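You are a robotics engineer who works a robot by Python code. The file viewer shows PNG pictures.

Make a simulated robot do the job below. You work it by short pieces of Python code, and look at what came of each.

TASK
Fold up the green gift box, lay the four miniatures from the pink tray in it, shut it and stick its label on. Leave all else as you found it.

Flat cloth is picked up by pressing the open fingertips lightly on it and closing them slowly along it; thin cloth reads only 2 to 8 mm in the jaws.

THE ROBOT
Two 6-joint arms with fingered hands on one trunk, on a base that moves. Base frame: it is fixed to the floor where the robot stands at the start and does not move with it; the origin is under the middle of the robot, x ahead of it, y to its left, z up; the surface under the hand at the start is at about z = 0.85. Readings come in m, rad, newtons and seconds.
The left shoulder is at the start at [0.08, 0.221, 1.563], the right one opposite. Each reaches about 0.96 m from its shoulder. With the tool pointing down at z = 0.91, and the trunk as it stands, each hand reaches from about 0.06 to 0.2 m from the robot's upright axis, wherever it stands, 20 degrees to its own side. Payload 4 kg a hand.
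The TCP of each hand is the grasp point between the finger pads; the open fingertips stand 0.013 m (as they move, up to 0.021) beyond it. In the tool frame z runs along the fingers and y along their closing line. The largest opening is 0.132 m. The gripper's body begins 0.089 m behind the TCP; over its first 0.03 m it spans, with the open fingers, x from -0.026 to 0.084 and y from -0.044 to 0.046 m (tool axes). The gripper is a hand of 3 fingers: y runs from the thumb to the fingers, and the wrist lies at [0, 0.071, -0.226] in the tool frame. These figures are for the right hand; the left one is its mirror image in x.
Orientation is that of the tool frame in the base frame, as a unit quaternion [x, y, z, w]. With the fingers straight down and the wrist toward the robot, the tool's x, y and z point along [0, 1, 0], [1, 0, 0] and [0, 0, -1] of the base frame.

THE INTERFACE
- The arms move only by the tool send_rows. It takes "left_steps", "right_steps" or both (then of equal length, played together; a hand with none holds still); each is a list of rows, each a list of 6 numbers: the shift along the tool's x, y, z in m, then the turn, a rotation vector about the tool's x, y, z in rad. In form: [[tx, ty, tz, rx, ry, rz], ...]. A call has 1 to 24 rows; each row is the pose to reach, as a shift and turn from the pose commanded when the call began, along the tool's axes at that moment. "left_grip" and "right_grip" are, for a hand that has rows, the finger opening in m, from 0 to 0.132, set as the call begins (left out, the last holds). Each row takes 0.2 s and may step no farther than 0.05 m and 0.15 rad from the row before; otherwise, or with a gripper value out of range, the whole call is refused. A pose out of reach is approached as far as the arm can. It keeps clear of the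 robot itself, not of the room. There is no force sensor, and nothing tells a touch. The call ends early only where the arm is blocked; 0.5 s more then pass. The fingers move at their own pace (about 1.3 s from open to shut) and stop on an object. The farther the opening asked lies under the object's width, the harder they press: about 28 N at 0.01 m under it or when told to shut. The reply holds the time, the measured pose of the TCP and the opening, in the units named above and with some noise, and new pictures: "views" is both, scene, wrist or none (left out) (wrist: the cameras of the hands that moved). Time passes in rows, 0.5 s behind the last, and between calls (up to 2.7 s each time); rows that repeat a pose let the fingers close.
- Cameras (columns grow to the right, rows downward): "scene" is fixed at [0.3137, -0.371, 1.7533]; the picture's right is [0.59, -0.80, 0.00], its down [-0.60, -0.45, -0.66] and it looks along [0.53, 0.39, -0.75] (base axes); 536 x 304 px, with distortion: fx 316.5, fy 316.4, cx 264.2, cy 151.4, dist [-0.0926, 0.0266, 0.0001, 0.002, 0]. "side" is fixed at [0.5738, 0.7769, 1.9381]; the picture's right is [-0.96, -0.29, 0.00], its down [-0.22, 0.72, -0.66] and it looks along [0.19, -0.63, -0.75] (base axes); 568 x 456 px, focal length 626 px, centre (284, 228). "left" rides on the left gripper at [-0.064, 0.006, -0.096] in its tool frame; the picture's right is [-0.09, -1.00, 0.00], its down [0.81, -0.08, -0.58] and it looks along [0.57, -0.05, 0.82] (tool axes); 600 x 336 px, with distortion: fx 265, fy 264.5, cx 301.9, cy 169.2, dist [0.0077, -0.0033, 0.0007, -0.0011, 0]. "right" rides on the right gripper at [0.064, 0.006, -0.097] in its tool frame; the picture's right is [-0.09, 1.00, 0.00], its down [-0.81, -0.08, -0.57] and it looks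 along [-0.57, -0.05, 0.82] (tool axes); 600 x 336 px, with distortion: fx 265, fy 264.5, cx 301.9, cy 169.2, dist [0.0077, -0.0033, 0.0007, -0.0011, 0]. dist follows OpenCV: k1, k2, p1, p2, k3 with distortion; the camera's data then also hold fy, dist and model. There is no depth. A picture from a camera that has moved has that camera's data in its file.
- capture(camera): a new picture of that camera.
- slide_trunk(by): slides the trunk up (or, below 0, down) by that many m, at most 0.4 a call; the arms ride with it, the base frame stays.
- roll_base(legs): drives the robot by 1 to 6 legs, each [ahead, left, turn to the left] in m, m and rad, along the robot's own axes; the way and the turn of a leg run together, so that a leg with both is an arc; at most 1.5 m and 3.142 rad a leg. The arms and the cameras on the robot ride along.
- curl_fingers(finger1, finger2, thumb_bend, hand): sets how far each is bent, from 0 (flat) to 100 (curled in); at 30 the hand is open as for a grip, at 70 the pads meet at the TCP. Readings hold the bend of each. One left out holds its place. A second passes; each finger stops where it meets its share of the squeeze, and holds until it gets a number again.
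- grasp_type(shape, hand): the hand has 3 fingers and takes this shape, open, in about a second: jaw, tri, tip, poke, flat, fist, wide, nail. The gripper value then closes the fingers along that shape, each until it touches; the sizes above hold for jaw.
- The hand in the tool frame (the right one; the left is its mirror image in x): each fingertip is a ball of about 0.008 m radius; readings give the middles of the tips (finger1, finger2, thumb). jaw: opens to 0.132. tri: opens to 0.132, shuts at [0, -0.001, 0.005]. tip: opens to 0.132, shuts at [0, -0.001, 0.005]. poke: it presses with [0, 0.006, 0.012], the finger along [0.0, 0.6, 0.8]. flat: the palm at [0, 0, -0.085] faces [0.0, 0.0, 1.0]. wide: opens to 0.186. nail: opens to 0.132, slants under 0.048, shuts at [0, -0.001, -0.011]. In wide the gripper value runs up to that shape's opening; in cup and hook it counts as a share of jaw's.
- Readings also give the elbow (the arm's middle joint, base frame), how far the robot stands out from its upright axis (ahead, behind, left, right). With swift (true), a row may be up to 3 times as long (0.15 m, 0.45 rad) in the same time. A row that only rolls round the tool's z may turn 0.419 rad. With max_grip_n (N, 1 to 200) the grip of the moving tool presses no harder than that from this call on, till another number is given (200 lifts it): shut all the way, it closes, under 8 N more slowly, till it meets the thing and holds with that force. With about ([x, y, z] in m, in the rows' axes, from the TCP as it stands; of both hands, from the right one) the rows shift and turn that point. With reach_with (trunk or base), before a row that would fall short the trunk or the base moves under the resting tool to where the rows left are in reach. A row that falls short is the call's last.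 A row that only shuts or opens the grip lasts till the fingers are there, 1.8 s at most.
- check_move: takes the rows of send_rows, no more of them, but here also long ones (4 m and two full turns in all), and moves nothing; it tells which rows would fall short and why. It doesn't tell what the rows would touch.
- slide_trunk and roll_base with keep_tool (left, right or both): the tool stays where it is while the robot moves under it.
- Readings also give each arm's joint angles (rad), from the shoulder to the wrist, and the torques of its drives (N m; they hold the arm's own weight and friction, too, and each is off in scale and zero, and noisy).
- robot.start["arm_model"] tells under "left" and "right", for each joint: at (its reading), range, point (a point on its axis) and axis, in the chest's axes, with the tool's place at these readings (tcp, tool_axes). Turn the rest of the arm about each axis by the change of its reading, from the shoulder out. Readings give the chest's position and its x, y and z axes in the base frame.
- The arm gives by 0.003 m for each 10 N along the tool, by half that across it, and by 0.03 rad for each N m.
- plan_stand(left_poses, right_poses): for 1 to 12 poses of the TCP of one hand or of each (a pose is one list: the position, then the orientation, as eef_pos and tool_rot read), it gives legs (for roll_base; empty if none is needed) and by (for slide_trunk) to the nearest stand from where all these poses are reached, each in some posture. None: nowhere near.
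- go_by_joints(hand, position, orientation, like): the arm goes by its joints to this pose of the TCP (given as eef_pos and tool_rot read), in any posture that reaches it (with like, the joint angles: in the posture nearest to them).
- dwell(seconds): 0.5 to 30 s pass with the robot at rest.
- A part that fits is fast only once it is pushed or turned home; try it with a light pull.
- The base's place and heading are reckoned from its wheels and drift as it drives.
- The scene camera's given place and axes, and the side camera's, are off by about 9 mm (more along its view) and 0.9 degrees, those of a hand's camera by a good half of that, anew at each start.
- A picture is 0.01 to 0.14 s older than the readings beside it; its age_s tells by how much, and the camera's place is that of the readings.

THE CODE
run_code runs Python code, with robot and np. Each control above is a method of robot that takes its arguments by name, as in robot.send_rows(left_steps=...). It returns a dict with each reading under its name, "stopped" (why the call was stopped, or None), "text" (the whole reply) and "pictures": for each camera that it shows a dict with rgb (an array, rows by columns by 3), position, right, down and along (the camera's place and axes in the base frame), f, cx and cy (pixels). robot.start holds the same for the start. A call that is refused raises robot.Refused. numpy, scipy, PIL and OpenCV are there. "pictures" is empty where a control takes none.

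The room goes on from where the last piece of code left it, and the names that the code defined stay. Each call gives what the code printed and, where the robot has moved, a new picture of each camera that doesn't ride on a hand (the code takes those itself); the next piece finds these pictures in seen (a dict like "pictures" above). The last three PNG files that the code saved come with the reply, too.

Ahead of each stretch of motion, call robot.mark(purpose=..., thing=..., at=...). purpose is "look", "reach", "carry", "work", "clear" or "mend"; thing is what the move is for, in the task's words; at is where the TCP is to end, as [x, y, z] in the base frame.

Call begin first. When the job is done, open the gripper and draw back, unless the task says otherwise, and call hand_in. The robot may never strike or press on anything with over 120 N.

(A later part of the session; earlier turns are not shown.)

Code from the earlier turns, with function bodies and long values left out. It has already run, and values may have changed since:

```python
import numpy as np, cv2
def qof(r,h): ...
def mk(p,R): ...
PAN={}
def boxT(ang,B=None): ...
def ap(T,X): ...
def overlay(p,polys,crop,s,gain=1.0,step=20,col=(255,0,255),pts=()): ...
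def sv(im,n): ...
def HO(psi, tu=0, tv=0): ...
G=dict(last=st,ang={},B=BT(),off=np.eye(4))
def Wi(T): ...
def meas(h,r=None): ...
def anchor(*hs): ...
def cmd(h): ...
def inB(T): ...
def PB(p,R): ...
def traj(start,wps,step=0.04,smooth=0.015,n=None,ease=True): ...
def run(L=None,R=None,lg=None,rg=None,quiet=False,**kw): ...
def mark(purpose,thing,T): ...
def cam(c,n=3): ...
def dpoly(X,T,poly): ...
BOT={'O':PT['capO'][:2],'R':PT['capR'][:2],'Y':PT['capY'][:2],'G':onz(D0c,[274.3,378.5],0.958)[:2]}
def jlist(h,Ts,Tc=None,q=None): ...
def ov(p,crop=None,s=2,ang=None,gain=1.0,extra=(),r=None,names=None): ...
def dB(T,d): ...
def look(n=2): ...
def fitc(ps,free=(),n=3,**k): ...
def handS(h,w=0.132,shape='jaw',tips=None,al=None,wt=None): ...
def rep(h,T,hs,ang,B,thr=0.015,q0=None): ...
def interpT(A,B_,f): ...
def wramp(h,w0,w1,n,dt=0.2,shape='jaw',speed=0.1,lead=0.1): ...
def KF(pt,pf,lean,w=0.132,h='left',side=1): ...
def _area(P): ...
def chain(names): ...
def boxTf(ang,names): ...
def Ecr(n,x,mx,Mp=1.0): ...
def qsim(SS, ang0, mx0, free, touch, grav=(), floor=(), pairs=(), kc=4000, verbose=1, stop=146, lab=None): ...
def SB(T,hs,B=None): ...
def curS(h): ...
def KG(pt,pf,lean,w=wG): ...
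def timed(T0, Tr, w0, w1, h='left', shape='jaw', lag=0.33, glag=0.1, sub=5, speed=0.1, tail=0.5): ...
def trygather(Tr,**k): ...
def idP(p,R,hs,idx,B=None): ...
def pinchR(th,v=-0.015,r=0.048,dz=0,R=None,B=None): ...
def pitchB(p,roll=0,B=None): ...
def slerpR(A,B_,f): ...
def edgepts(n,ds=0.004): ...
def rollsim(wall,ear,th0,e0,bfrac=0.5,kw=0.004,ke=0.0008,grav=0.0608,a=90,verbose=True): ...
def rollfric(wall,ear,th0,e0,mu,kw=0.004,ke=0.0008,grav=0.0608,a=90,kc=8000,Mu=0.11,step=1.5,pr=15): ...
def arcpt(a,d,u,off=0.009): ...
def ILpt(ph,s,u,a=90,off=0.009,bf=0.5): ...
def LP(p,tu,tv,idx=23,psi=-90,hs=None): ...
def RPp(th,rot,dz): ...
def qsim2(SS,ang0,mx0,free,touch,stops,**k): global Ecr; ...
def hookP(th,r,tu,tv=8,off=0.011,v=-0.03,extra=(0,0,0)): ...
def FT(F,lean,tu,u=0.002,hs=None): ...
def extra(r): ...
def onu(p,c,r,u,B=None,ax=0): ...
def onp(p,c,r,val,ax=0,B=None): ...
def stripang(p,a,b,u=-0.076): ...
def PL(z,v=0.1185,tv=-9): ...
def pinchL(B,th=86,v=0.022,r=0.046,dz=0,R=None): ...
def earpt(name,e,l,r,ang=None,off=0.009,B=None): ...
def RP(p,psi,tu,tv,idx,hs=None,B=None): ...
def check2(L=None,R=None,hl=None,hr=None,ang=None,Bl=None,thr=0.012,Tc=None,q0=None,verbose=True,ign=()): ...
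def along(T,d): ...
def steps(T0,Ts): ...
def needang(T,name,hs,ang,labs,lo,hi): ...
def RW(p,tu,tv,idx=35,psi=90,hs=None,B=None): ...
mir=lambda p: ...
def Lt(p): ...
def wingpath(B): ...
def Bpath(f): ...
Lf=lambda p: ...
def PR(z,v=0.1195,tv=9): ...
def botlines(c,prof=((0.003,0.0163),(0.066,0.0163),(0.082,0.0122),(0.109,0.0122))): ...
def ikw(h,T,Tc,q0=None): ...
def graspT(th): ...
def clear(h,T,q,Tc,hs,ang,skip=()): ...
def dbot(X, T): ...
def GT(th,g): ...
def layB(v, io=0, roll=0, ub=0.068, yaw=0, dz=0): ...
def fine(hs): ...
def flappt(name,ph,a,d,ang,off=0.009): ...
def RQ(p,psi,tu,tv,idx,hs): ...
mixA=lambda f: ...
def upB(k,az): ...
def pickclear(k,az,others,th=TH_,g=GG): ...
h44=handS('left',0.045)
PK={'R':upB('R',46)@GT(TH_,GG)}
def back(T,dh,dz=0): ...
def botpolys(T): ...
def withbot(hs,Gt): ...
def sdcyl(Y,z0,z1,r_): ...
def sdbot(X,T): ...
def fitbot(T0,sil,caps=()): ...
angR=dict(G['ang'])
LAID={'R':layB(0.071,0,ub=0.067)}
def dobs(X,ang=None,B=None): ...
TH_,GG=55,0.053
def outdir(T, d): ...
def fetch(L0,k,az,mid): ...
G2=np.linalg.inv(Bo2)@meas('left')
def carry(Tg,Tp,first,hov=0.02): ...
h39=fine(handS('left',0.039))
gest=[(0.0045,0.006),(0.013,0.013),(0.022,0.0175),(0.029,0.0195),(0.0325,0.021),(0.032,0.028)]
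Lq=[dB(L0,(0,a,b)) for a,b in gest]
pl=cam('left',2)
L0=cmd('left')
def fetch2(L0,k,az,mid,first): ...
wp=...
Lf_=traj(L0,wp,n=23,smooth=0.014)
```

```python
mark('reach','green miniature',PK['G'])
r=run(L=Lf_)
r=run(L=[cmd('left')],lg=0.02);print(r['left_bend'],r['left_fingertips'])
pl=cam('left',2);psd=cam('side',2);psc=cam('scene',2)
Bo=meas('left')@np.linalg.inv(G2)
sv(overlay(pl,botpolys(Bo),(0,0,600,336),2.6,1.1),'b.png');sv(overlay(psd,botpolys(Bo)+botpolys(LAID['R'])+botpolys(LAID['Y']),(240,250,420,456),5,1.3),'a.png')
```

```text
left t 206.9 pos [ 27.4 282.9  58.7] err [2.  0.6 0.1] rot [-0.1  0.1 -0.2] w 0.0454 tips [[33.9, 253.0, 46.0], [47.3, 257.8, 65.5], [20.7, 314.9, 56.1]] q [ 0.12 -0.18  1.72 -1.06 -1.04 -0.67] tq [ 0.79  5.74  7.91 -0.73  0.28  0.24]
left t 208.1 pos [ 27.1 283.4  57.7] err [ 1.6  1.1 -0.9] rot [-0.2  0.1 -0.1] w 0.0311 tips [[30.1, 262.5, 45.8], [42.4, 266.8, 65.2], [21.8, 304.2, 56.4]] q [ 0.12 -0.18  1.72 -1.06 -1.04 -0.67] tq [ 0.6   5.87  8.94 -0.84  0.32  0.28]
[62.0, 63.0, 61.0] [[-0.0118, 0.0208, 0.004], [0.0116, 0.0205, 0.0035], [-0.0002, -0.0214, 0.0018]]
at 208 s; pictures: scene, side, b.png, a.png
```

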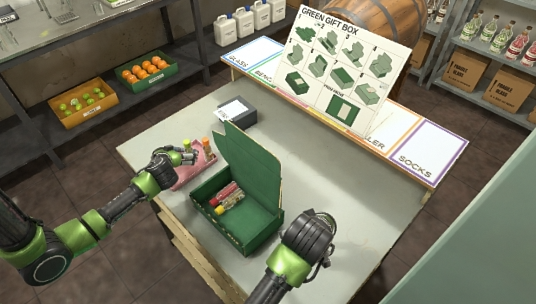

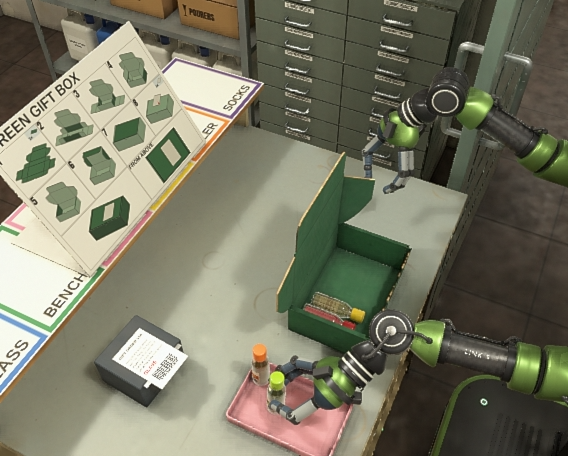

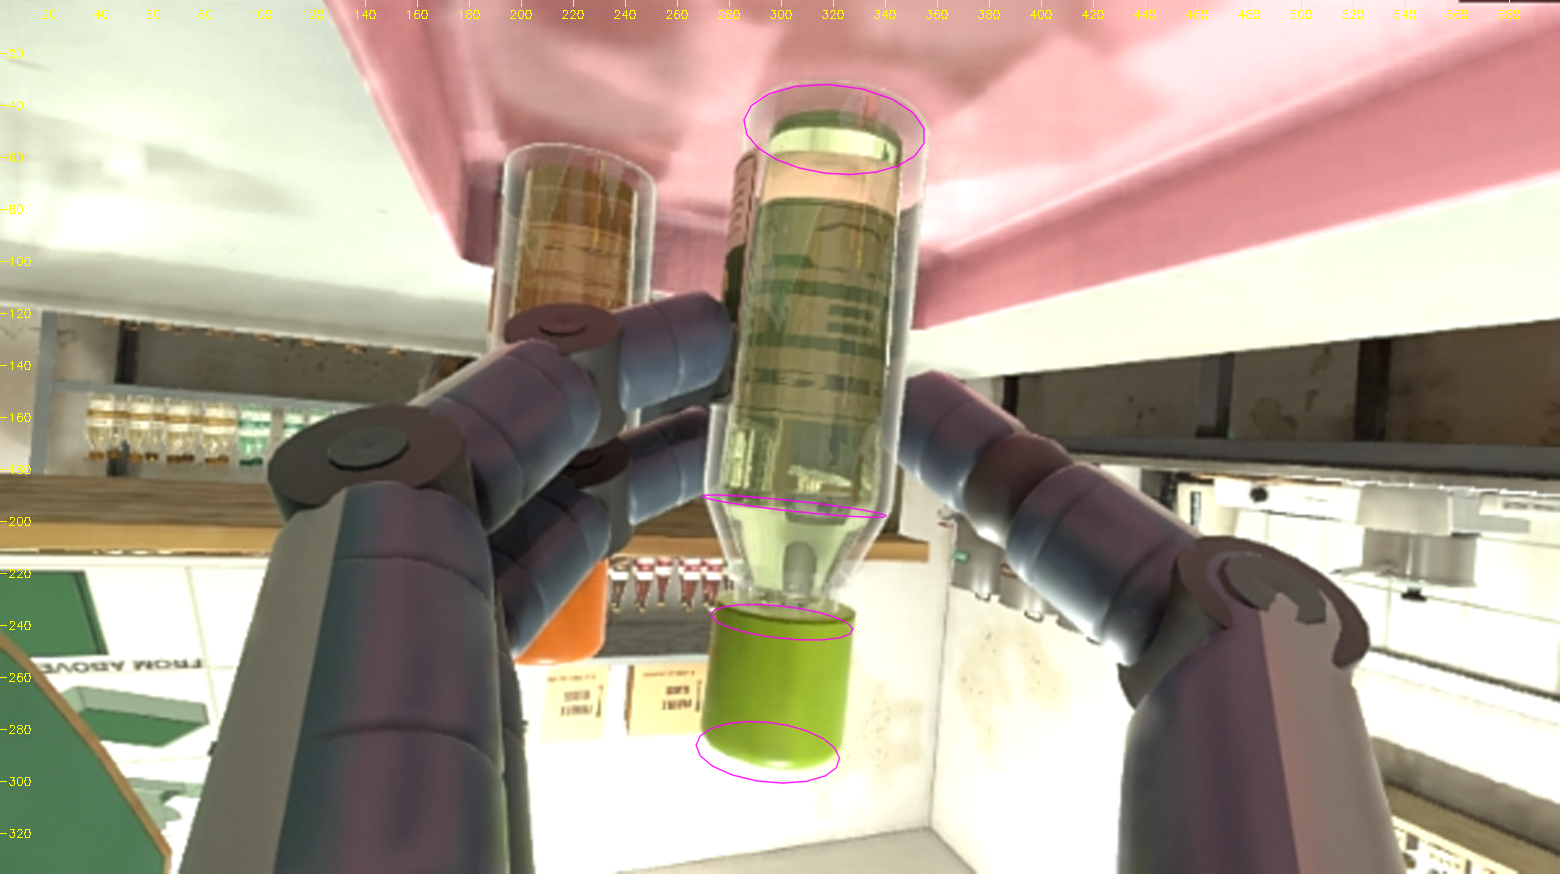

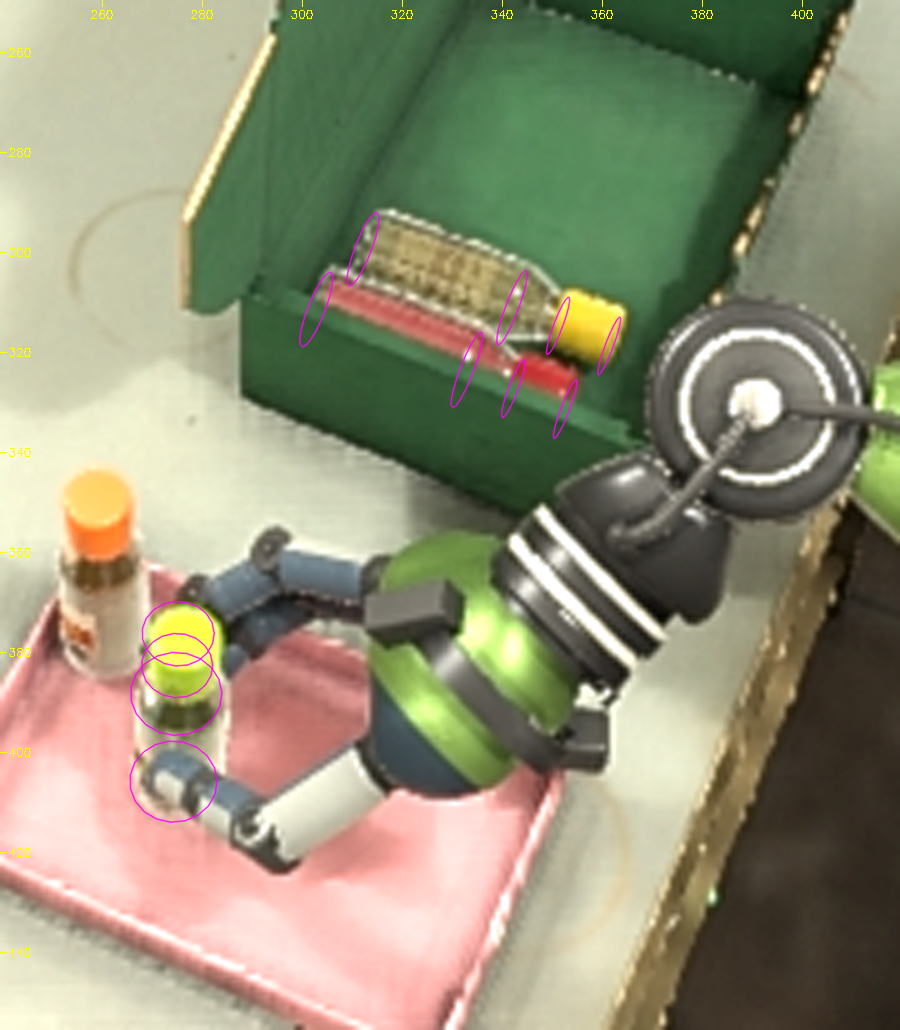

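```python
BOT.pop('G',None);G3=mk([0,-0.0007,0.0013],np.eye(3))@G2
r=G['last'];hH=withbot(handS('left',0.031,tips=r['left_fingertips']),G3)
anchor('left');L0=cmd('left')
PL3=layB(-0.003,7,-22,ub=0.067,dz=-0.0003)@G3
wp=carry(L0,PL3,[PB((-0.015,0.245,0.132),HO(318,54,12))])+[PL3];wp[0]=dB(L0,(-0.008,0,0.028))
Lc_=traj(L0,wp,n=24,smooth=0.012);Lc_=Lc_[:-1]+[interpT(Lc_[-2],PL3,0.7),PL3];print(len(Lc_),steps(L0,Lc_))
check2(Lc_,hl=hH,ang=angR,thr=0.015)
check2([PL3],hl=h39,ang=angR,thr=0.012,q0={'left':jlist('left',Lc_)[-1],'right':qof(G['last'],'right')})
Lc2=traj(L0,wp,n=23,smooth=0.012);print(steps(L0,Lc2))
```

```text
25 (np.float64(0.0368), 0.138)
n 25 jointmargin {'left': (0.31, 4, 10), 'right': (0.46, 5, 24)} maxdq {'left': 0.2, 'right': 0.0} qend {'left': [-0.37, -0.03, 1.7, 0.21, -1.17, 1.62], 'right': [-0.06, 0.04, 1.96, 0.12, -1.24, -2.55]}
   l bottle-base -0@24 ; l bottle-table 2@24 ; l th-base 7@24 ; l bottle-B 7@24 ; l f2-laidY 7@24 ; l bottle-tray 8@0 ; l th-table 9@24 ; l f1-laidY 15@24 ; l bottle-laidY 17@24 ; l f2-botO 26@0 ; LR - 103@22,body,f2
n 1 jointmargin {'left': (0.84, 4, 0), 'right': (0.46, 5, 0)} maxdq {'left': 0.0, 'right': 0.0} qend {'left': [-0.37, -0.03, 1.7, 0.21, -1.17, 1.62], 'right': [-0.06, 0.04, 1.96, 0.12, -1.24, -2.55]}
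   l f2-laidY 1@0 ; l th-base 2@0 ; l th-table 4@0 ; l f1-laidY 11@0 ; LR - 103@0,body,f2
(np.float64(0.0385), 0.144)
at 208 s; pictures: none, as the robot has not moved
```

```python
PL3=layB(-0.004,7,-22,ub=0.067,dz=-0.0003)@G3
wp=carry(L0,PL3,[PB((-0.015,0.245,0.132),HO(318,54,12))])+[PL3];wp[0]=dB(L0,(-0.008,0,0.028))
Lc_=traj(L0,wp,n=23,smooth=0.012);Lc_=Lc_[:-1]+[interpT(Lc_[-2],PL3,0.7),PL3];assert steps(L0,Lc_)[1]<0.149
mark('carry','green miniature',PL3)
r=run(L=Lc_)
mark('clear','green miniature',PL3)
r=run(L=[PL3],lg=0.039);print(r['left_bend'],r['left_fingertips'])
ps=look();pl=G['ps']['left']
sv(overlay(pl,botpolys(layB(-0.004,0,ub=0.065))+botpolys(LAID['R'])+botpolys(LAID['Y']),(0,0,600,336),2.6,1.4),'b.png')
```

```text
left t 213.4 pos [15.7 -7.7 27.4] err [ 0.6 -1.1  1.3] rot [ 0.1 -0.   0.3] w 0.031 tips [[28.0, 10.5, 37.5], [7.5, 14.7, 27.0], [16.6, -27.0, 18.0]] q [-0.38 -0.04  1.72  0.2  -1.17  1.64] tq [ 0.06  7.94  7.57 -0.03  0.5  -0.02]
left t 214.3 pos [15.9 -7.8 27.1] err [ 0.8 -1.1  1. ] rot [ 0.1 -0.   0.2] w 0.0373 tips [[27.8, 14.2, 38.7], [7.7, 17.6, 26.9], [17.0, -29.2, 16.6]] q [-0.38 -0.04  1.72  0.2  -1.17  1.64] tq [0.44 7.84 7.88 0.06 0.3  0.04]
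[60.0, 60.0, 59.0] [[-0.0113, 0.0249, 0.0038], [0.0122, 0.0234, 0.0042], [-0.0004, -0.0238, 0.0021]]
at 214 s; pictures: scene, side, b.png
```

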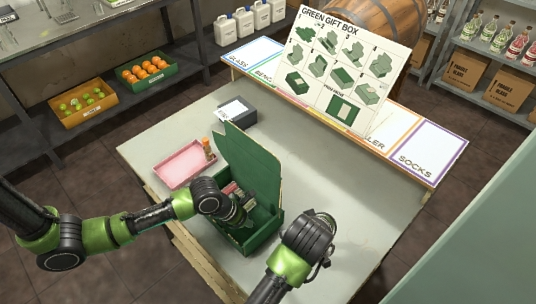

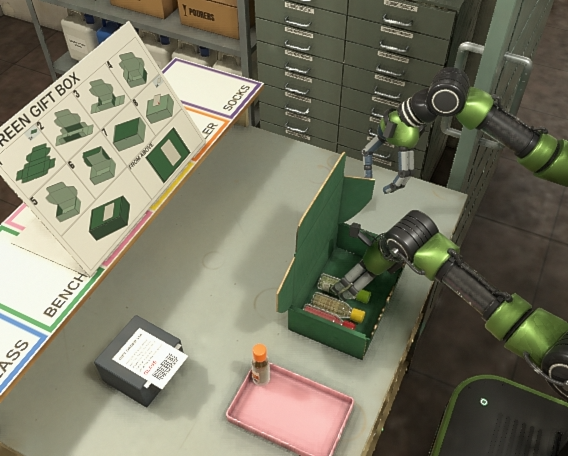

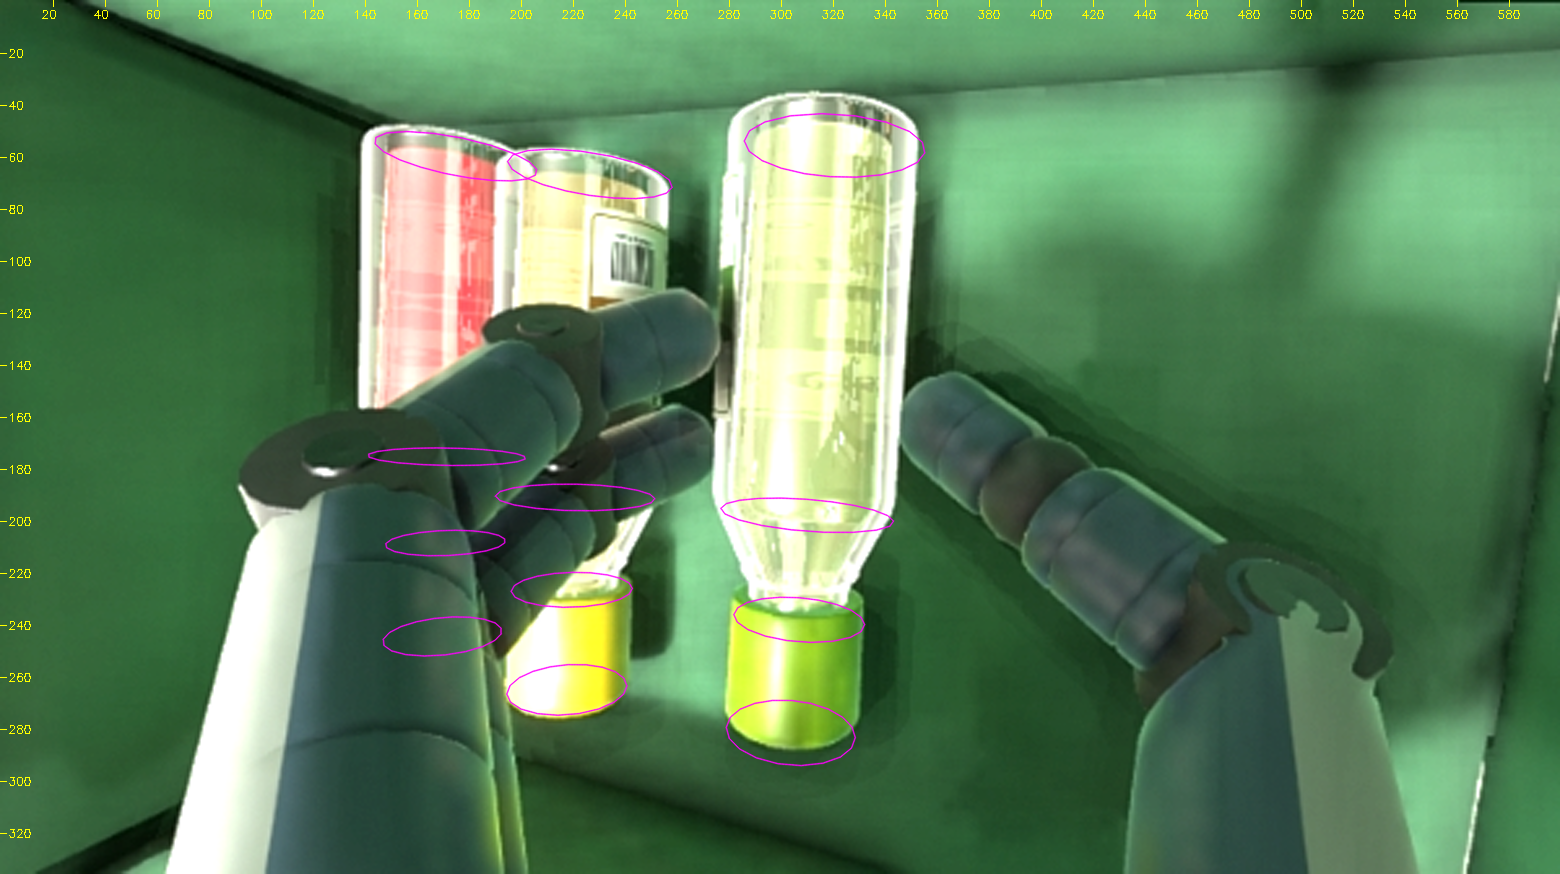

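```python
anchor('left');L0=cmd('left')
gest=[(0.003,0.0035),(0.007,0.007),(0.011,0.0105),(0.015,0.014),(0.018,0.0185),(0.018,0.028)]
Lq=[dB(L0,(0,a,b)) for a,b in gest]
L1=Lq[-1]
for az in(15,25,32): 
    sc,q,c,n,l=pickclear('O',az,'');print(az,round(c*1000),n,l)
PK['O'],wp=fetch2(L1,'O',22,[PB((-0.04,0.08,0.138),HO(405,50,10)),PB((-0.035,0.185,0.135),HO(345,55,14))],[dB(outdir(L1,0.055),(-0.024,0.012,0.002))])
Lf_=traj(L1,wp,n=23,smooth=0.014);print(steps(L1,Lf_))
check2(Lq+Lf_,hl=[h39]*6+[h44],ang=angR,thr=0.02)
```

```text
15 17 tray f1
25 16 fL f2
32 8 fL f2
(np.float64(0.0367), 0.139)
n 29 jointmargin {'left': (0.3, 4, 16), 'right': (0.46, 5, 28)} maxdq {'left': 0.2, 'right': 0.0} qend {'left': [-0.04, -0.01, 1.55, -1.1, -1.24, -0.55], 'right': [-0.06, 0.04, 1.96, 0.12, -1.24, -2.55]}
   l f2-laidY 1@2 ; l f1-botO 7@28 ; l th-base 7@0 ; l f2-botO 7@28 ; l th-botO 8@28 ; l th-table 9@0 ; l f1-laidY 13@1 ; l th-TL 20@15 ; l th-IL 20@15 ; l f1-tray 20@28 ; l f2-laidR 27@4 ; LR - 103@0,body,f2
at 214 s; pictures: none, as the robot has not moved
```

```python
mark('work','green miniature',Lq[-2])
r=run(L=Lq)
pl0=cam('left',2)
mark('reach','orange miniature',PK['O'])
r=run(L=Lf_,lg=0.045)
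r=run(L=[cmd('left')],lg=0.02);print(r['left_bend'],r['left_fingertips'])
pl=cam('left',2);psd=cam('side',4);psc=cam('scene',4)
Bo=meas('left')@np.linalg.inv(G3);LAID['G']=layB(0.007,0,ub=0.068)
al=[x for k in LAID for x in botpolys(LAID[k])]
sv(overlay(pl,botpolys(Bo),(0,0,600,336),2.6,1.1),'b.png');sv(overlay(psd,botpolys(Bo)+al,(240,250,420,400),7,1.3),'a.png')
sv(overlay(pl0,al,(100,0,500,336),3,1.4),'c.png')
```

```text
left t 216.2 pos [14.8  9.1 53.7] err [-1.1 -1.1 -1.4] rot [-0.   0.1  0. ] w 0.0394 tips [[28.0, 33.5, 65.5], [6.3, 38.3, 54.8], [16.4, -16.2, 39.2]] q [-0.34 -0.06  1.81  0.22 -1.26  1.61] tq [ 0.16  7.78  8.45 -0.13  0.36  0.03]
left t 221.8 pos [ 73.5 241.5  57. ] err [-2.3 -0.1 -1.6] rot [-0.1  0.1 -0.2] w 0.045 tips [[81.8, 212.6, 44.1], [95.1, 216.9, 64.3], [65.0, 271.2, 54.1]] q [-0.04 -0.03  1.57 -1.1  -1.24 -0.55] tq [ 0.63  7.21  8.29 -0.81  0.08  0.2 ]
left t 222.9 pos [ 72.5 240.4  55.2] err [-3.3 -1.1 -3.4] rot [-0.1  0.1 -0.2] w 0.0306 tips [[75.9, 219.6, 43.7], [91.6, 223.3, 62.5], [67.1, 259.5, 53.6]] q [-0.04 -0.04  1.57 -1.1  -1.24 -0.55] tq [ 0.62  8.58  8.49 -0.99  0.24  0.32]
[63.0, 61.0, 61.0] [[-0.0121, 0.0206, 0.0029], [0.0125, 0.023, 0.0051], [-0.0001, -0.0197, 0.0025]]
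at 223 s; pictures: scene, side, b.png, a.png, c.png
```

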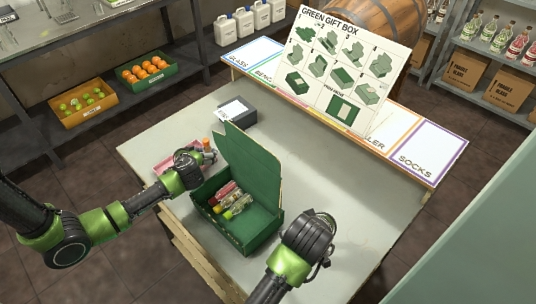

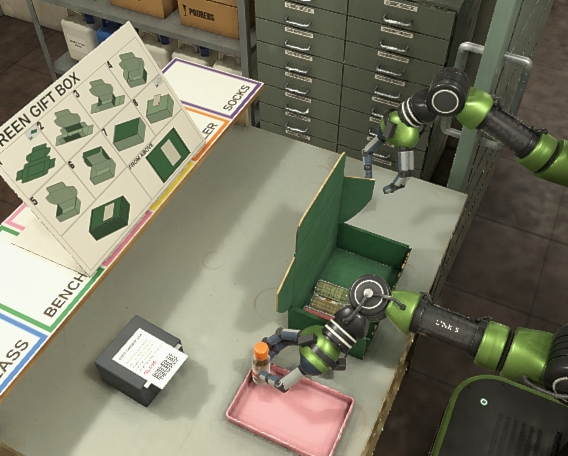

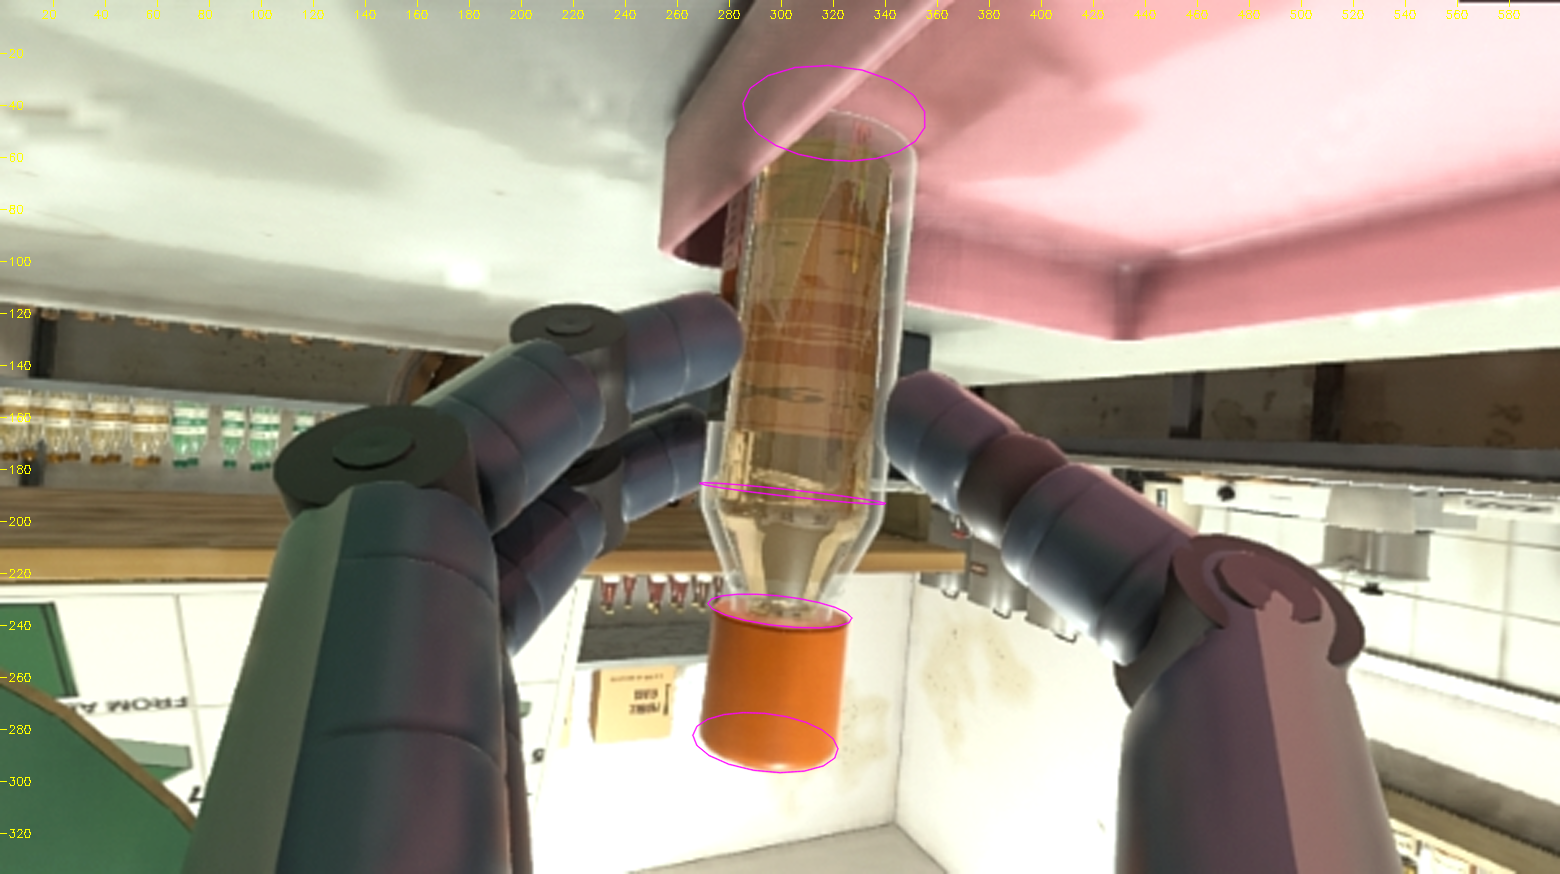

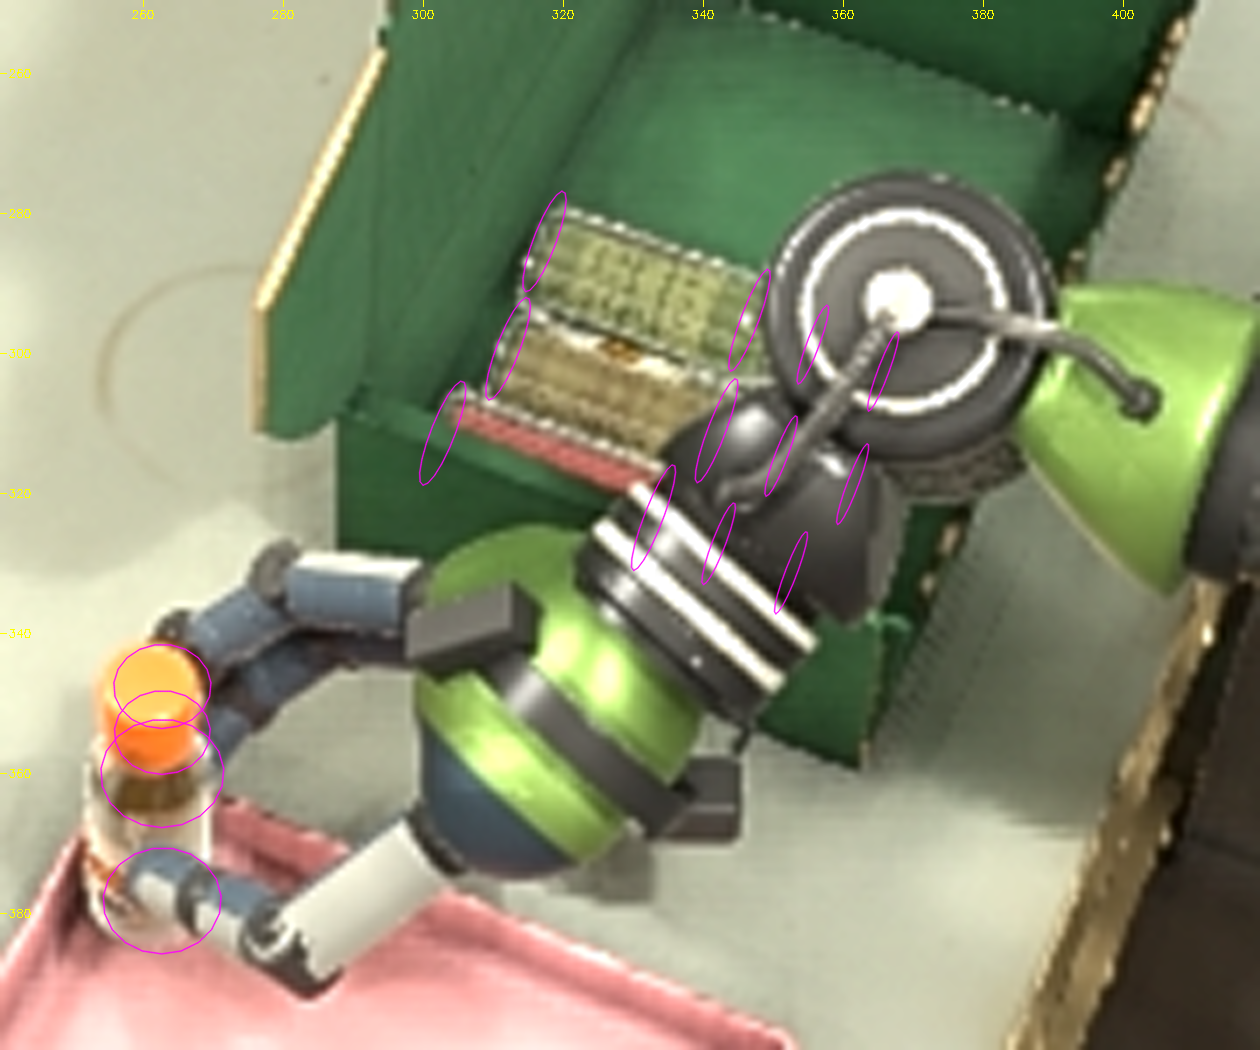

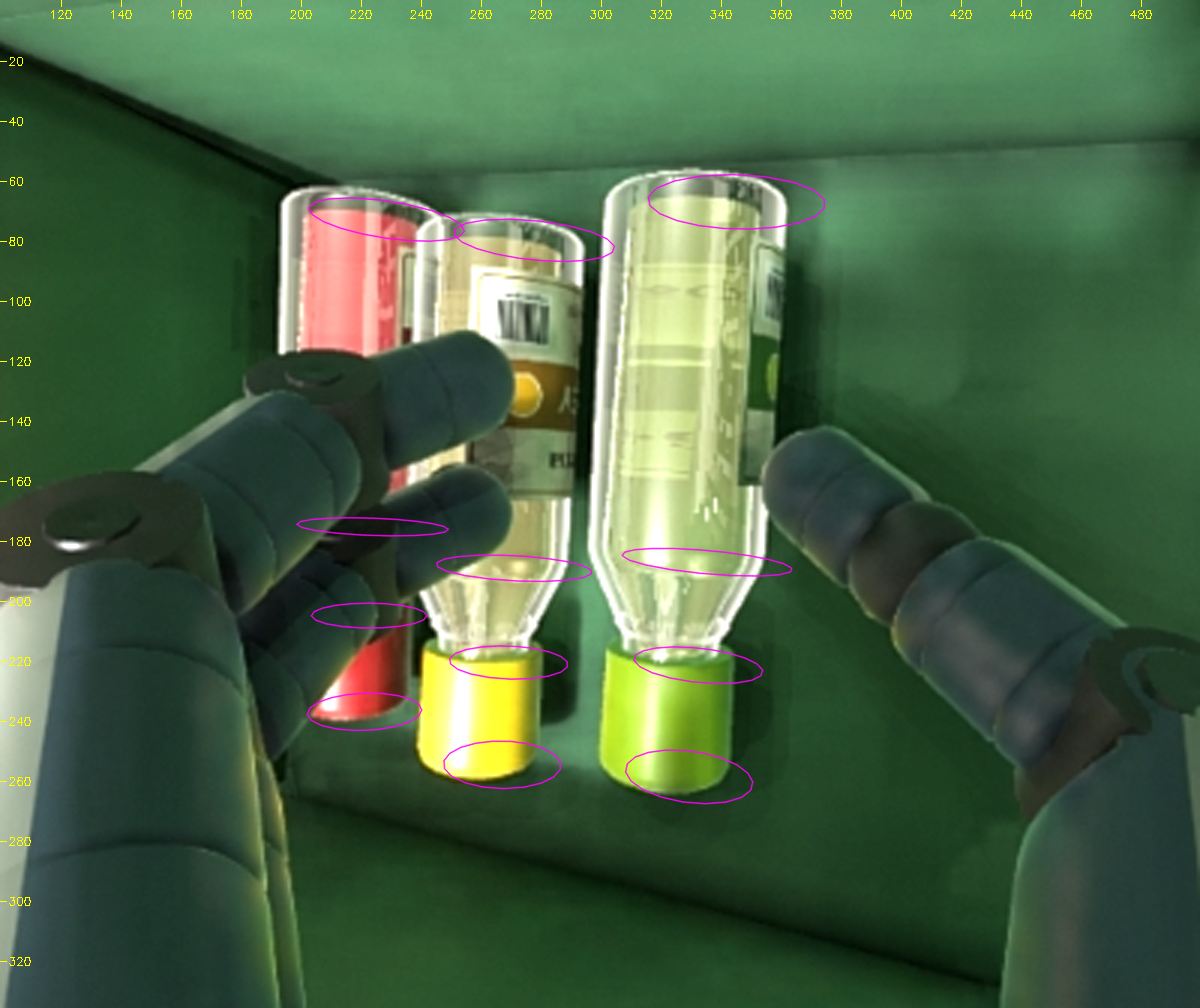

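```python
Bo2=fitbot(Bo,[(pl,np.array(u)/2.6-0.5) for u in((699,725),(838,735),(775,771),(917,165),(850,115),(704,470),(889,480),(733,280))],[(psd,(261.0,347.6))])
G4=np.linalg.inv(Bo2)@meas('left');print(np.round(G4,4))
BOT.pop('O',None);LAID.update(R=layB(0.088,0,ub=0.067),Y=layB(0.053,0,ub=0.062),G=layB(0.016,0,ub=0.068))
r=G['last'];hH=withbot(handS('left',0.031,tips=r['left_fingertips']),G4)
anchor('left');L0=cmd('left')
PL4=layB(-0.044,6.5,-3,ub=0.067,dz=-0.0003)@G4
wp=carry(L0,PL4,[PB((0.012,0.222,0.132),HO(320,54,14))])+[PL4];wp[0]=dB(L0,(-0.006,0,0.030));wp[-3]=dB(PL4,(-0.016,0.008,0.085));wp[-2]=dB(PL4,(-0.008,0.001,0.02))
Lc_=traj(L0,wp,n=23,smooth=0.012);Lc_=Lc_[:-1]+[interpT(Lc_[-2],PL4,0.7),PL4];print(len(Lc_),steps(L0,Lc_))
check2(Lc_,hl=hH,ang=angR,thr=0.015)
check2([PL4],hl=h39,ang=angR,thr=0.012,q0={'left':jlist('left',Lc_)[-1],'right':qof(G['last'],'right')})
```

```text
shift [6.3 0.9 2.2] tilt [ 0.3 -3.6] res [-0.2 -0.3  0.  -0.  -0.2  0.7  0.4 -0.2  0.1 -0.5  0.3]
[[ 0.6471  0.0015  0.7624 -0.0093]
 [ 0.0308 -0.9992 -0.0241  0.0007]
 [ 0.7618  0.0391 -0.6467  0.051 ]
 [ 0.      0.      0.      1.    ]]
24 (np.float64(0.0401), 0.151)
n 24 jointmargin {'left': (0.31, 4, 9), 'right': (0.46, 5, 23)} maxdq {'left': 0.19, 'right': 0.0} qend {'left': [-0.33, -0.08, 1.73, 0.53, -0.97, 1.55], 'right': [-0.06, 0.04, 1.96, 0.12, -1.24, -2.55]}
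   l bottle-base -0@23 ; l bottle-table 2@23 ; l bottle-B 7@23 ; l th-IR 7@23 ; l f2-laidG 9@23 ; l th-TR 9@21 ; l bottle-tray 10@0 ; l th-eFR 11@23 ; l th-eBR 13@23 ; l f2-base 13@23 ; l th-SR 15@23 ; l f2-table 15@23 ; l f1-laidG 20@23 ; l bottle-laidG 27@23 ; LR - 85@20,th,f2
n 1 jointmargin {'left': (0.84, 2, 0), 'right': (0.46, 5, 0)} maxdq {'left': 0.0, 'right': 0.0} qend {'left': [-0.33, -0.08, 1.73, 0.53, -0.97, 1.55], 'right': [-0.06, 0.04, 1.96, 0.12, -1.24, -2.55]}
   l th-IR 4@0 ; l f2-laidG 7@0 ; l th-eFR 7@0 ; l th-eBR 10@0 ; l th-TR 10@0 ; l th-SR 11@0 ; l f1-laidG 15@0 ; LR - 95@0,body,f2
at 223 s; pictures: none, as the robot has not moved
```

```python
PL4=layB(-0.042,6.5,-3,ub=0.067,dz=-0.0003)@G4
wp=carry(L0,PL4,[PB((0.012,0.222,0.132),HO(320,54,14))]);wp[0]=dB(L0,(-0.006,0,0.030));wp[-2]=dB(PL4,(-0.016,0.006,0.085));wp[-1]=dB(PL4,(-0.008,0.001,0.02))
Lc_=[dB(L0,(-0.002,0,0.012))];Lc_+=traj(Lc_[0],wp,n=21,smooth=0.012,ease=False);Lc_+=[interpT(Lc_[-1],PL4,0.7),PL4];print(len(Lc_),steps(L0,Lc_))
assert steps(L0,Lc_)[1]<0.149 and steps(L0,Lc_)[0]<0.0495
check2(Lc_,hl=hH,ang=angR,thr=0.012)
mark('carry','orange miniature',PL4)
r=run(L=Lc_)
mark('clear','orange miniature',PL4)
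r=run(L=[PL4],lg=0.039);print(r['left_bend'],r['left_fingertips'])
ps=look();pl=G['ps']['left'];LAID['O']=layB(-0.042,0,ub=0.067)
sv(overlay(pl,[x for k in LAID for x in botpolys(LAID[k])],(0,0,600,336),2.6,1.4),'b.png')
fitc(ps,('F','B','lid','fR'),n=2)
```

```text
24 (np.float64(0.0505), 0.152)
Traceback (most recent call last):
  File "code199", line 5, in <module>
    assert steps(L0,Lc_)[1]<0.149 and steps(L0,Lc_)[0]<0.0495
           ^^^^^^^^^^^^^^^^^^^^^^^^^^^^^^^^^^^^^^^^^^^^^^^^^^
AssertionError
at 223 s; pictures: none, as the robot has not moved
```

```python
wp[-1]=dB(PL4,(-0.005,0.001,0.012))
Lc_=traj(L0,wp,n=23,smooth=0.012,ease=False)+[PL4];print(len(Lc_),steps(L0,Lc_),np.round((inB(Lc_[0])-inB(L0))[:3,3]*1000))
assert steps(L0,Lc_)[1]<0.149 and steps(L0,Lc_)[0]<0.0497
Lc_[0]=interpT(L0,Lc_[0],1.0)
check2(Lc_,hl=hH,ang=angR,thr=0.012)
mark('carry','orange miniature',PL4)
r=run(L=Lc_)
mark('clear','orange miniature',PL4)
r=run(L=[PL4],lg=0.039);print(r['left_bend'],r['left_fingertips'])
ps=look();pl=G['ps']['left'];LAID['O']=layB(-0.042,0,ub=0.067)
sv(overlay(pl,[x for k in LAID for x in botpolys(LAID[k])],(0,0,600,336),2.6,1.4),'b.png')
fitc(ps,('F','B','lid','fR'),n=2)
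```

```text
24 (np.float64(0.047), 0.141) [-14.  -3.  37.]
n 24 jointmargin {'left': (0.31, 4, 9), 'right': (0.46, 5, 23)} maxdq {'left': 0.18, 'right': 0.0} qend {'left': [-0.32, -0.09, 1.73, 0.53, -0.97, 1.54], 'right': [-0.06, 0.04, 1.96, 0.12, -1.24, -2.55]}
   l bottle-base -0@23 ; l bottle-table 2@23 ; l bottle-B 7@23 ; l f2-laidG 8@23 ; l th-IR 9@23 ; l th-TR 10@22 ; l f1-laidG 19@23 ; l bottle-tray 21@0 ; l bottle-laidG 25@23 ; LR - 86@21,th,f2
left t 228.4 pos [ 18.2 -42.9  32.6] err [0.8 0.3 0. ] rot [0.3 0.1 0. ] w 0.029 tips [[29.3, -23.4, 37.0], [10.5, -22.1, 22.5], [20.1, -64.2, 29.1]] q [-0.32 -0.1   1.75  0.52 -0.98  1.55] tq [ 1.    7.76  8.61  0.26  0.73 -0.12]
left t 229.5 pos [ 18.4 -42.8  32.8] err [0.9 0.4 0.2] rot [ 0.4  0.1 -0.1] w 0.039 tips [[30.7, -16.0, 37.2], [10.1, -15.7, 24.1], [21.2, -70.2, 27.4]] q [-0.32 -0.1   1.75  0.52 -0.98  1.55] tq [ 0.62  6.66  8.19  0.18  0.51 -0.03]
[59.0, 58.0, 58.0] [[-0.0125, 0.0266, 0.005], [0.0119, 0.0268, 0.0045], [0.0004, -0.0277, 0.0042]]
fit: shift [-24.2  96.4   0. ] rot [0.   0.   0.63] {'F': (84.4, 87), 'B': (91.7, 67), 'lid': (0.9, 0), 'fR': (51.0, 126)} med 0.44 768
fit: shift [-24.1  96.4   0. ] rot [0.   0.   0.62] {'F': (84.3, 87), 'B': (91.8, 66), 'lid': (0.9, 0), 'fR': (50.9, 125)} med 0.43 770
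at 230 s; pictures: scene, side, b.png
```

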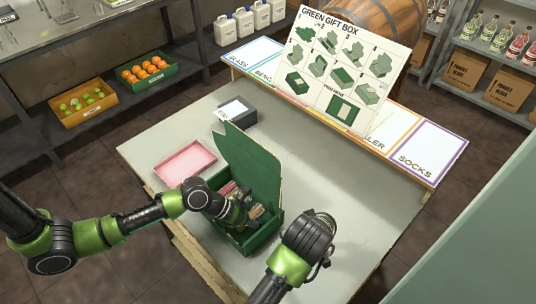

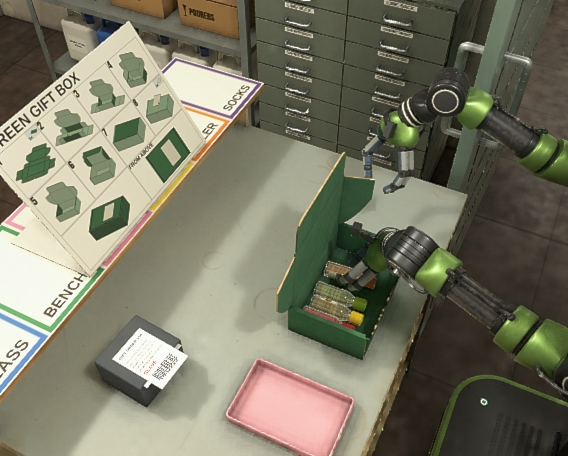

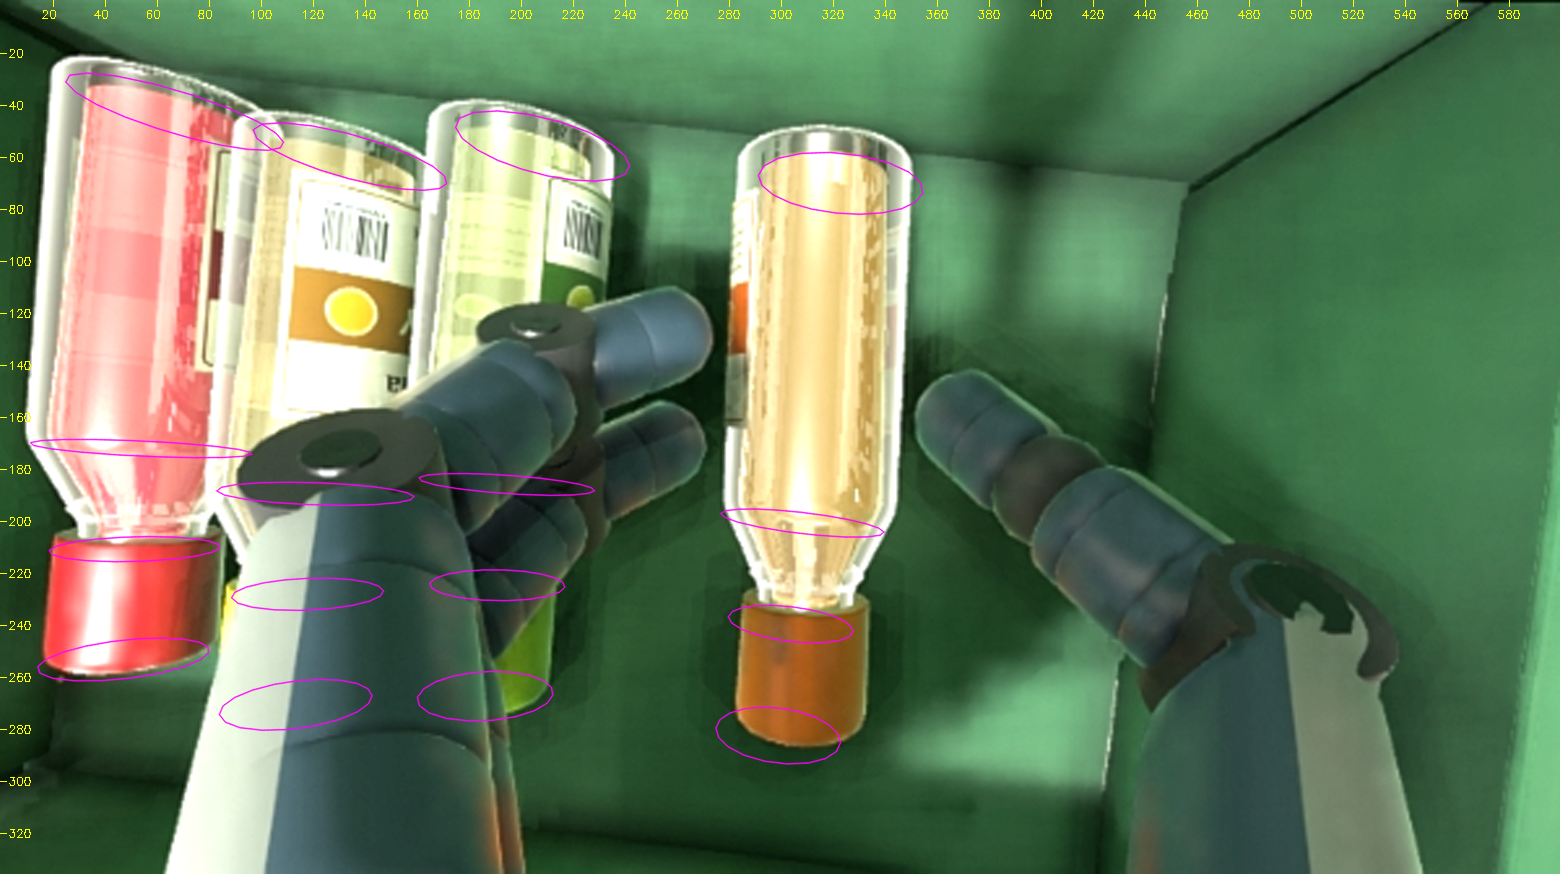

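```python
G['ang'].update(F=85.3,B=91,lid=1.7);fitc(ps,(),n=2)
Bf=G['B'].copy();Bi=np.linalg.inv(Bf);angR=dict(G['ang'])
def LQ(p,psi,tu,tv,idx,hs): return idP(p,HO(psi,tu,tv),hs,idx,Bf)
r=G['last'];hLx=handS('left',0.039);hRx=handS('right',r['right_width'],tips=r['right_fingertips'])
angF=dict(angR,B=91.5,lid=4.5);q=qof(r,'left')
def shaft(T,hs,name,ang):
    s,l=hs;X=ap(T,s[:,:3]);d=dpoly(X,boxT(ang,Bf)[name],PAN[name]['poly'])-s[:,3];return {str(k):round(d[l==k].min()*1000) for k in sorted(set(l))},np.round(d[28:36]*1000).tolist()
for psi,tu,tv in((120,0,-40),(135,2,-36)):
  for ph in(0,50,100):
    A=dict(angF,fL=ph);T=LQ(flappt('fL',ph,0.062,0.053,A),psi,tu,tv,35,hLx);print(psi,ph,shaft(T,hLx,'fL',A));q=rep('left',T,hLx,A,Bf,q0=q,thr=0.02)
  for lam,tu2 in((88,5),(65,20),(38,35)):
    A=dict(angR,B=91.5,lid=88.5-lam,fL=97,fR=97);T=LQ(flappt('fL',97,0.098,0.036,A),psi,tu2,tv,35,hLx);print(psi,'lam',lam,shaft(T,hLx,'fL',A));q=rep('left',T,hLx,A,Bf,q0=q,thr=0.02)
  A=dict(angR,B=91.5,lid=88.5-39,fL=89,fR=89);T=LQ((-0.062,0.111,0.0925),psi,35,tv,35,hLx);print('support',shaft(T,hLx,'fL',A));q=rep('left',T,hLx,dict(A,tuck=100),Bf,q0=q,thr=0.02)
print('right')
q=qof(r,'right')
for psi,tu,tv in((172,2,10),(172,0,18)):
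    T=RQ((-0.062,-0.119,0.091),psi,tu,tv,23,hRx);print(np.round(SB(T,hRx)[[11,23,35],:3]*1000).tolist());q=rep('right',T,hRx,angR,Bf,q0=q,thr=0.02)
```

```text
fit: shift [-25.2  96.4   0. ] rot [0.   0.   0.58] {} med 0.42 761
fit: shift [-25.2  96.4   0. ] rot [0.   0.   0.56] {} med 0.4 760
120 0 ({'body': 42, 'cam': 97, 'f1': 36, 'f2': 35, 'th': 0, 'wrist': 153}, [15.0, 12.0, 9.0, 6.0, 5.0, 3.0, 2.0, 0.0])
  q [ 0.5   0.44  1.16  1.34 -1.73  1.9 ] m 0.28 e 0.0001 th-fL 0;
120 50 ({'body': 56, 'cam': 111, 'f1': 43, 'f2': 39, 'th': 0, 'wrist': 164}, [19.0, 17.0, 13.0, 9.0, 7.0, 5.0, 3.0, 0.0])
  q [ 0.52  0.3   1.35  1.35 -1.76  1.95] m 0.24 e 0.0 th-fL 0;
120 100 ({'body': 61, 'cam': 103, 'f1': 47, 'f2': 49, 'th': 0, 'wrist': 176}, [9.0, 8.0, 6.0, 5.0, 4.0, 3.0, 2.0, 0.0])
  q [ 0.46  0.2   1.49  1.35 -1.71  2.  ] m 0.29 e 0.0 th-fL 0;
120 lam 88 ({'body': 73, 'cam': 110, 'f1': 42, 'f2': 34, 'th': 0, 'wrist': 186}, [13.0, 10.0, 8.0, 6.0, 5.0, 3.0, 2.0, -0.0])
  q [ 0.46  0.21  1.58  1.38 -1.67  2.05] m 0.34 e 0.0 th-fL -0;
120 lam 65 ({'body': 70, 'cam': 114, 'f1': 41, 'f2': 31, 'th': 0, 'wrist': 182}, [11.0, 9.0, 8.0, 6.0, 4.0, 3.0, 2.0, -0.0])
  q [ 0.53 -0.03  1.75  1.45 -1.51  1.82] m 0.49 e 0.0 th-fL -0; th-lid 16;
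120 lam 38 ({'body': 61, 'cam': 112, 'f1': 40, 'f2': 29, 'th': 0, 'wrist': 176}, [7.0, 7.0, 5.0, 4.0, 3.0, 2.0, 1.0, -0.0])
  q [ 0.58 -0.22  1.72  1.6  -1.37  1.44] m 0.64 e 0.0 th-fL -0; f2-SL 1; f2-eFL 5; f2-TL 7; th-lid 9; f2-IL 9; th-tuck 15; f2-laidR 48;
support ({'body': 78, 'cam': 110, 'f1': 51, 'f2': 55, 'th': -6, 'wrist': 189}, [19.0, 14.0, 8.0, 2.0, -2.0, -6.0, -3.0, -0.0])
  q [ 0.65 -0.3   1.73  1.61 -1.44  1.37] m 0.57 e 0.0 th-fL -6; th-IL 4; th-TL 4; th-tuck 4; f2-SL 5; f2-F 5; f2-eFL 5; f2-table 40; f1-tray 45;
135 0 ({'body': 37, 'cam': 91, 'f1': 35, 'f2': 36, 'th': 0, 'wrist': 146}, [18.0, 15.0, 11.0, 7.0, 6.0, 4.0, 2.0, 0.0])
  q [ 0.48  0.33  1.39  1.22 -1.57  2.17] m 0.44 e 0.0 th-fL 0;
135 50 ({'body': 50, 'cam': 104, 'f1': 41, 'f2': 36, 'th': 0, 'wrist': 155}, [21.0, 18.0, 14.0, 10.0, 8.0, 5.0, 3.0, 0.0])
  q [ 0.5   0.2   1.55  1.22 -1.6   2.19] m 0.41 e 0.0 th-fL 0;
135 100 ({'body': 56, 'cam': 111, 'f1': 49, 'f2': 46, 'th': 0, 'wrist': 168}, [8.0, 7.0, 6.0, 5.0, 4.0, 3.0, 2.0, 0.0])
  q [ 0.44  0.11  1.67  1.21 -1.55  2.23] m 0.46 e 0.0 th-fL 0;
135 lam 88 ({'body': 70, 'cam': 115, 'f1': 40, 'f2': 30, 'th': 0, 'wrist': 181}, [11.0, 9.0, 7.0, 6.0, 4.0, 3.0, 2.0, -0.0])
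  q [ 0.44  0.14  1.73  1.22 -1.54  2.3 ] m 0.47 e 0.0 th-fL -0; th-lid 18;
135 lam 65 ({'body': 67, 'cam': 116, 'f1': 37, 'f2': 27, 'th': 0, 'wrist': 178}, [10.0, 9.0, 7.0, 6.0, 4.0, 3.0, 2.0, -0.0])
  q [ 0.5  -0.11  1.87  1.32 -1.34  2.05] m 0.67 e 0.0 th-fL -0; th-lid 14; th-tuck 19;
135 lam 38 ({'body': 58, 'cam': 110, 'f1': 35, 'f2': 24, 'th': 0, 'wrist': 172}, [8.0, 8.0, 6.0, 4.0, 3.0, 2.0, 1.0, -0.0])
  q [ 0.54 -0.3   1.82  1.56 -1.16  1.62] m 0.75 e 0.0 f2-SL -8; f2-eFL -4; f2-IL -1; f2-TL -0; th-fL -0; f2-F 8; th-lid 9; th-tuck 16; f2-laidR 47;
support ({'body': 77, 'cam': 112, 'f1': 54, 'f2': 56, 'th': -6, 'wrist': 188}, [17.0, 12.0, 6.0, 1.0, -3.0, -6.0, -4.0, -0.0])
  q [ 0.6  -0.38  1.82  1.58 -1.22  1.54] m 0.74 e 0.0 th-fL -6; th-IL 4; th-TL 4; th-tuck 4; f1-SL 8; f2-F 9; f2-eFL 9; f1-table 42;
right
[[-65.0, -143.0, 88.0], [-62.0, -119.0, 91.0], [-7.0, -139.0, 90.0]]
  q [-0.44 -0.03  1.93 -0.26 -1.23 -2.5 ] m 0.5 e 0.0 th-fR -1; f2-TR 2; f2-IR 2; f2-SR 4; f2-eFR 6; f2-F 17;
[[-65.0, -142.0, 84.0], [-62.0, -119.0, 91.0], [-7.0, -138.0, 85.0]]
  q [-0.35 -0.04  1.93 -0.08 -1.18 -2.54] m 0.46 e 0.0 f2-TR 2; f2-IR 2; th-fR 2; f2-SR 4; f2-eFR 6; f2-F 17;
at 230 s; pictures: none, as the robot has not moved
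```

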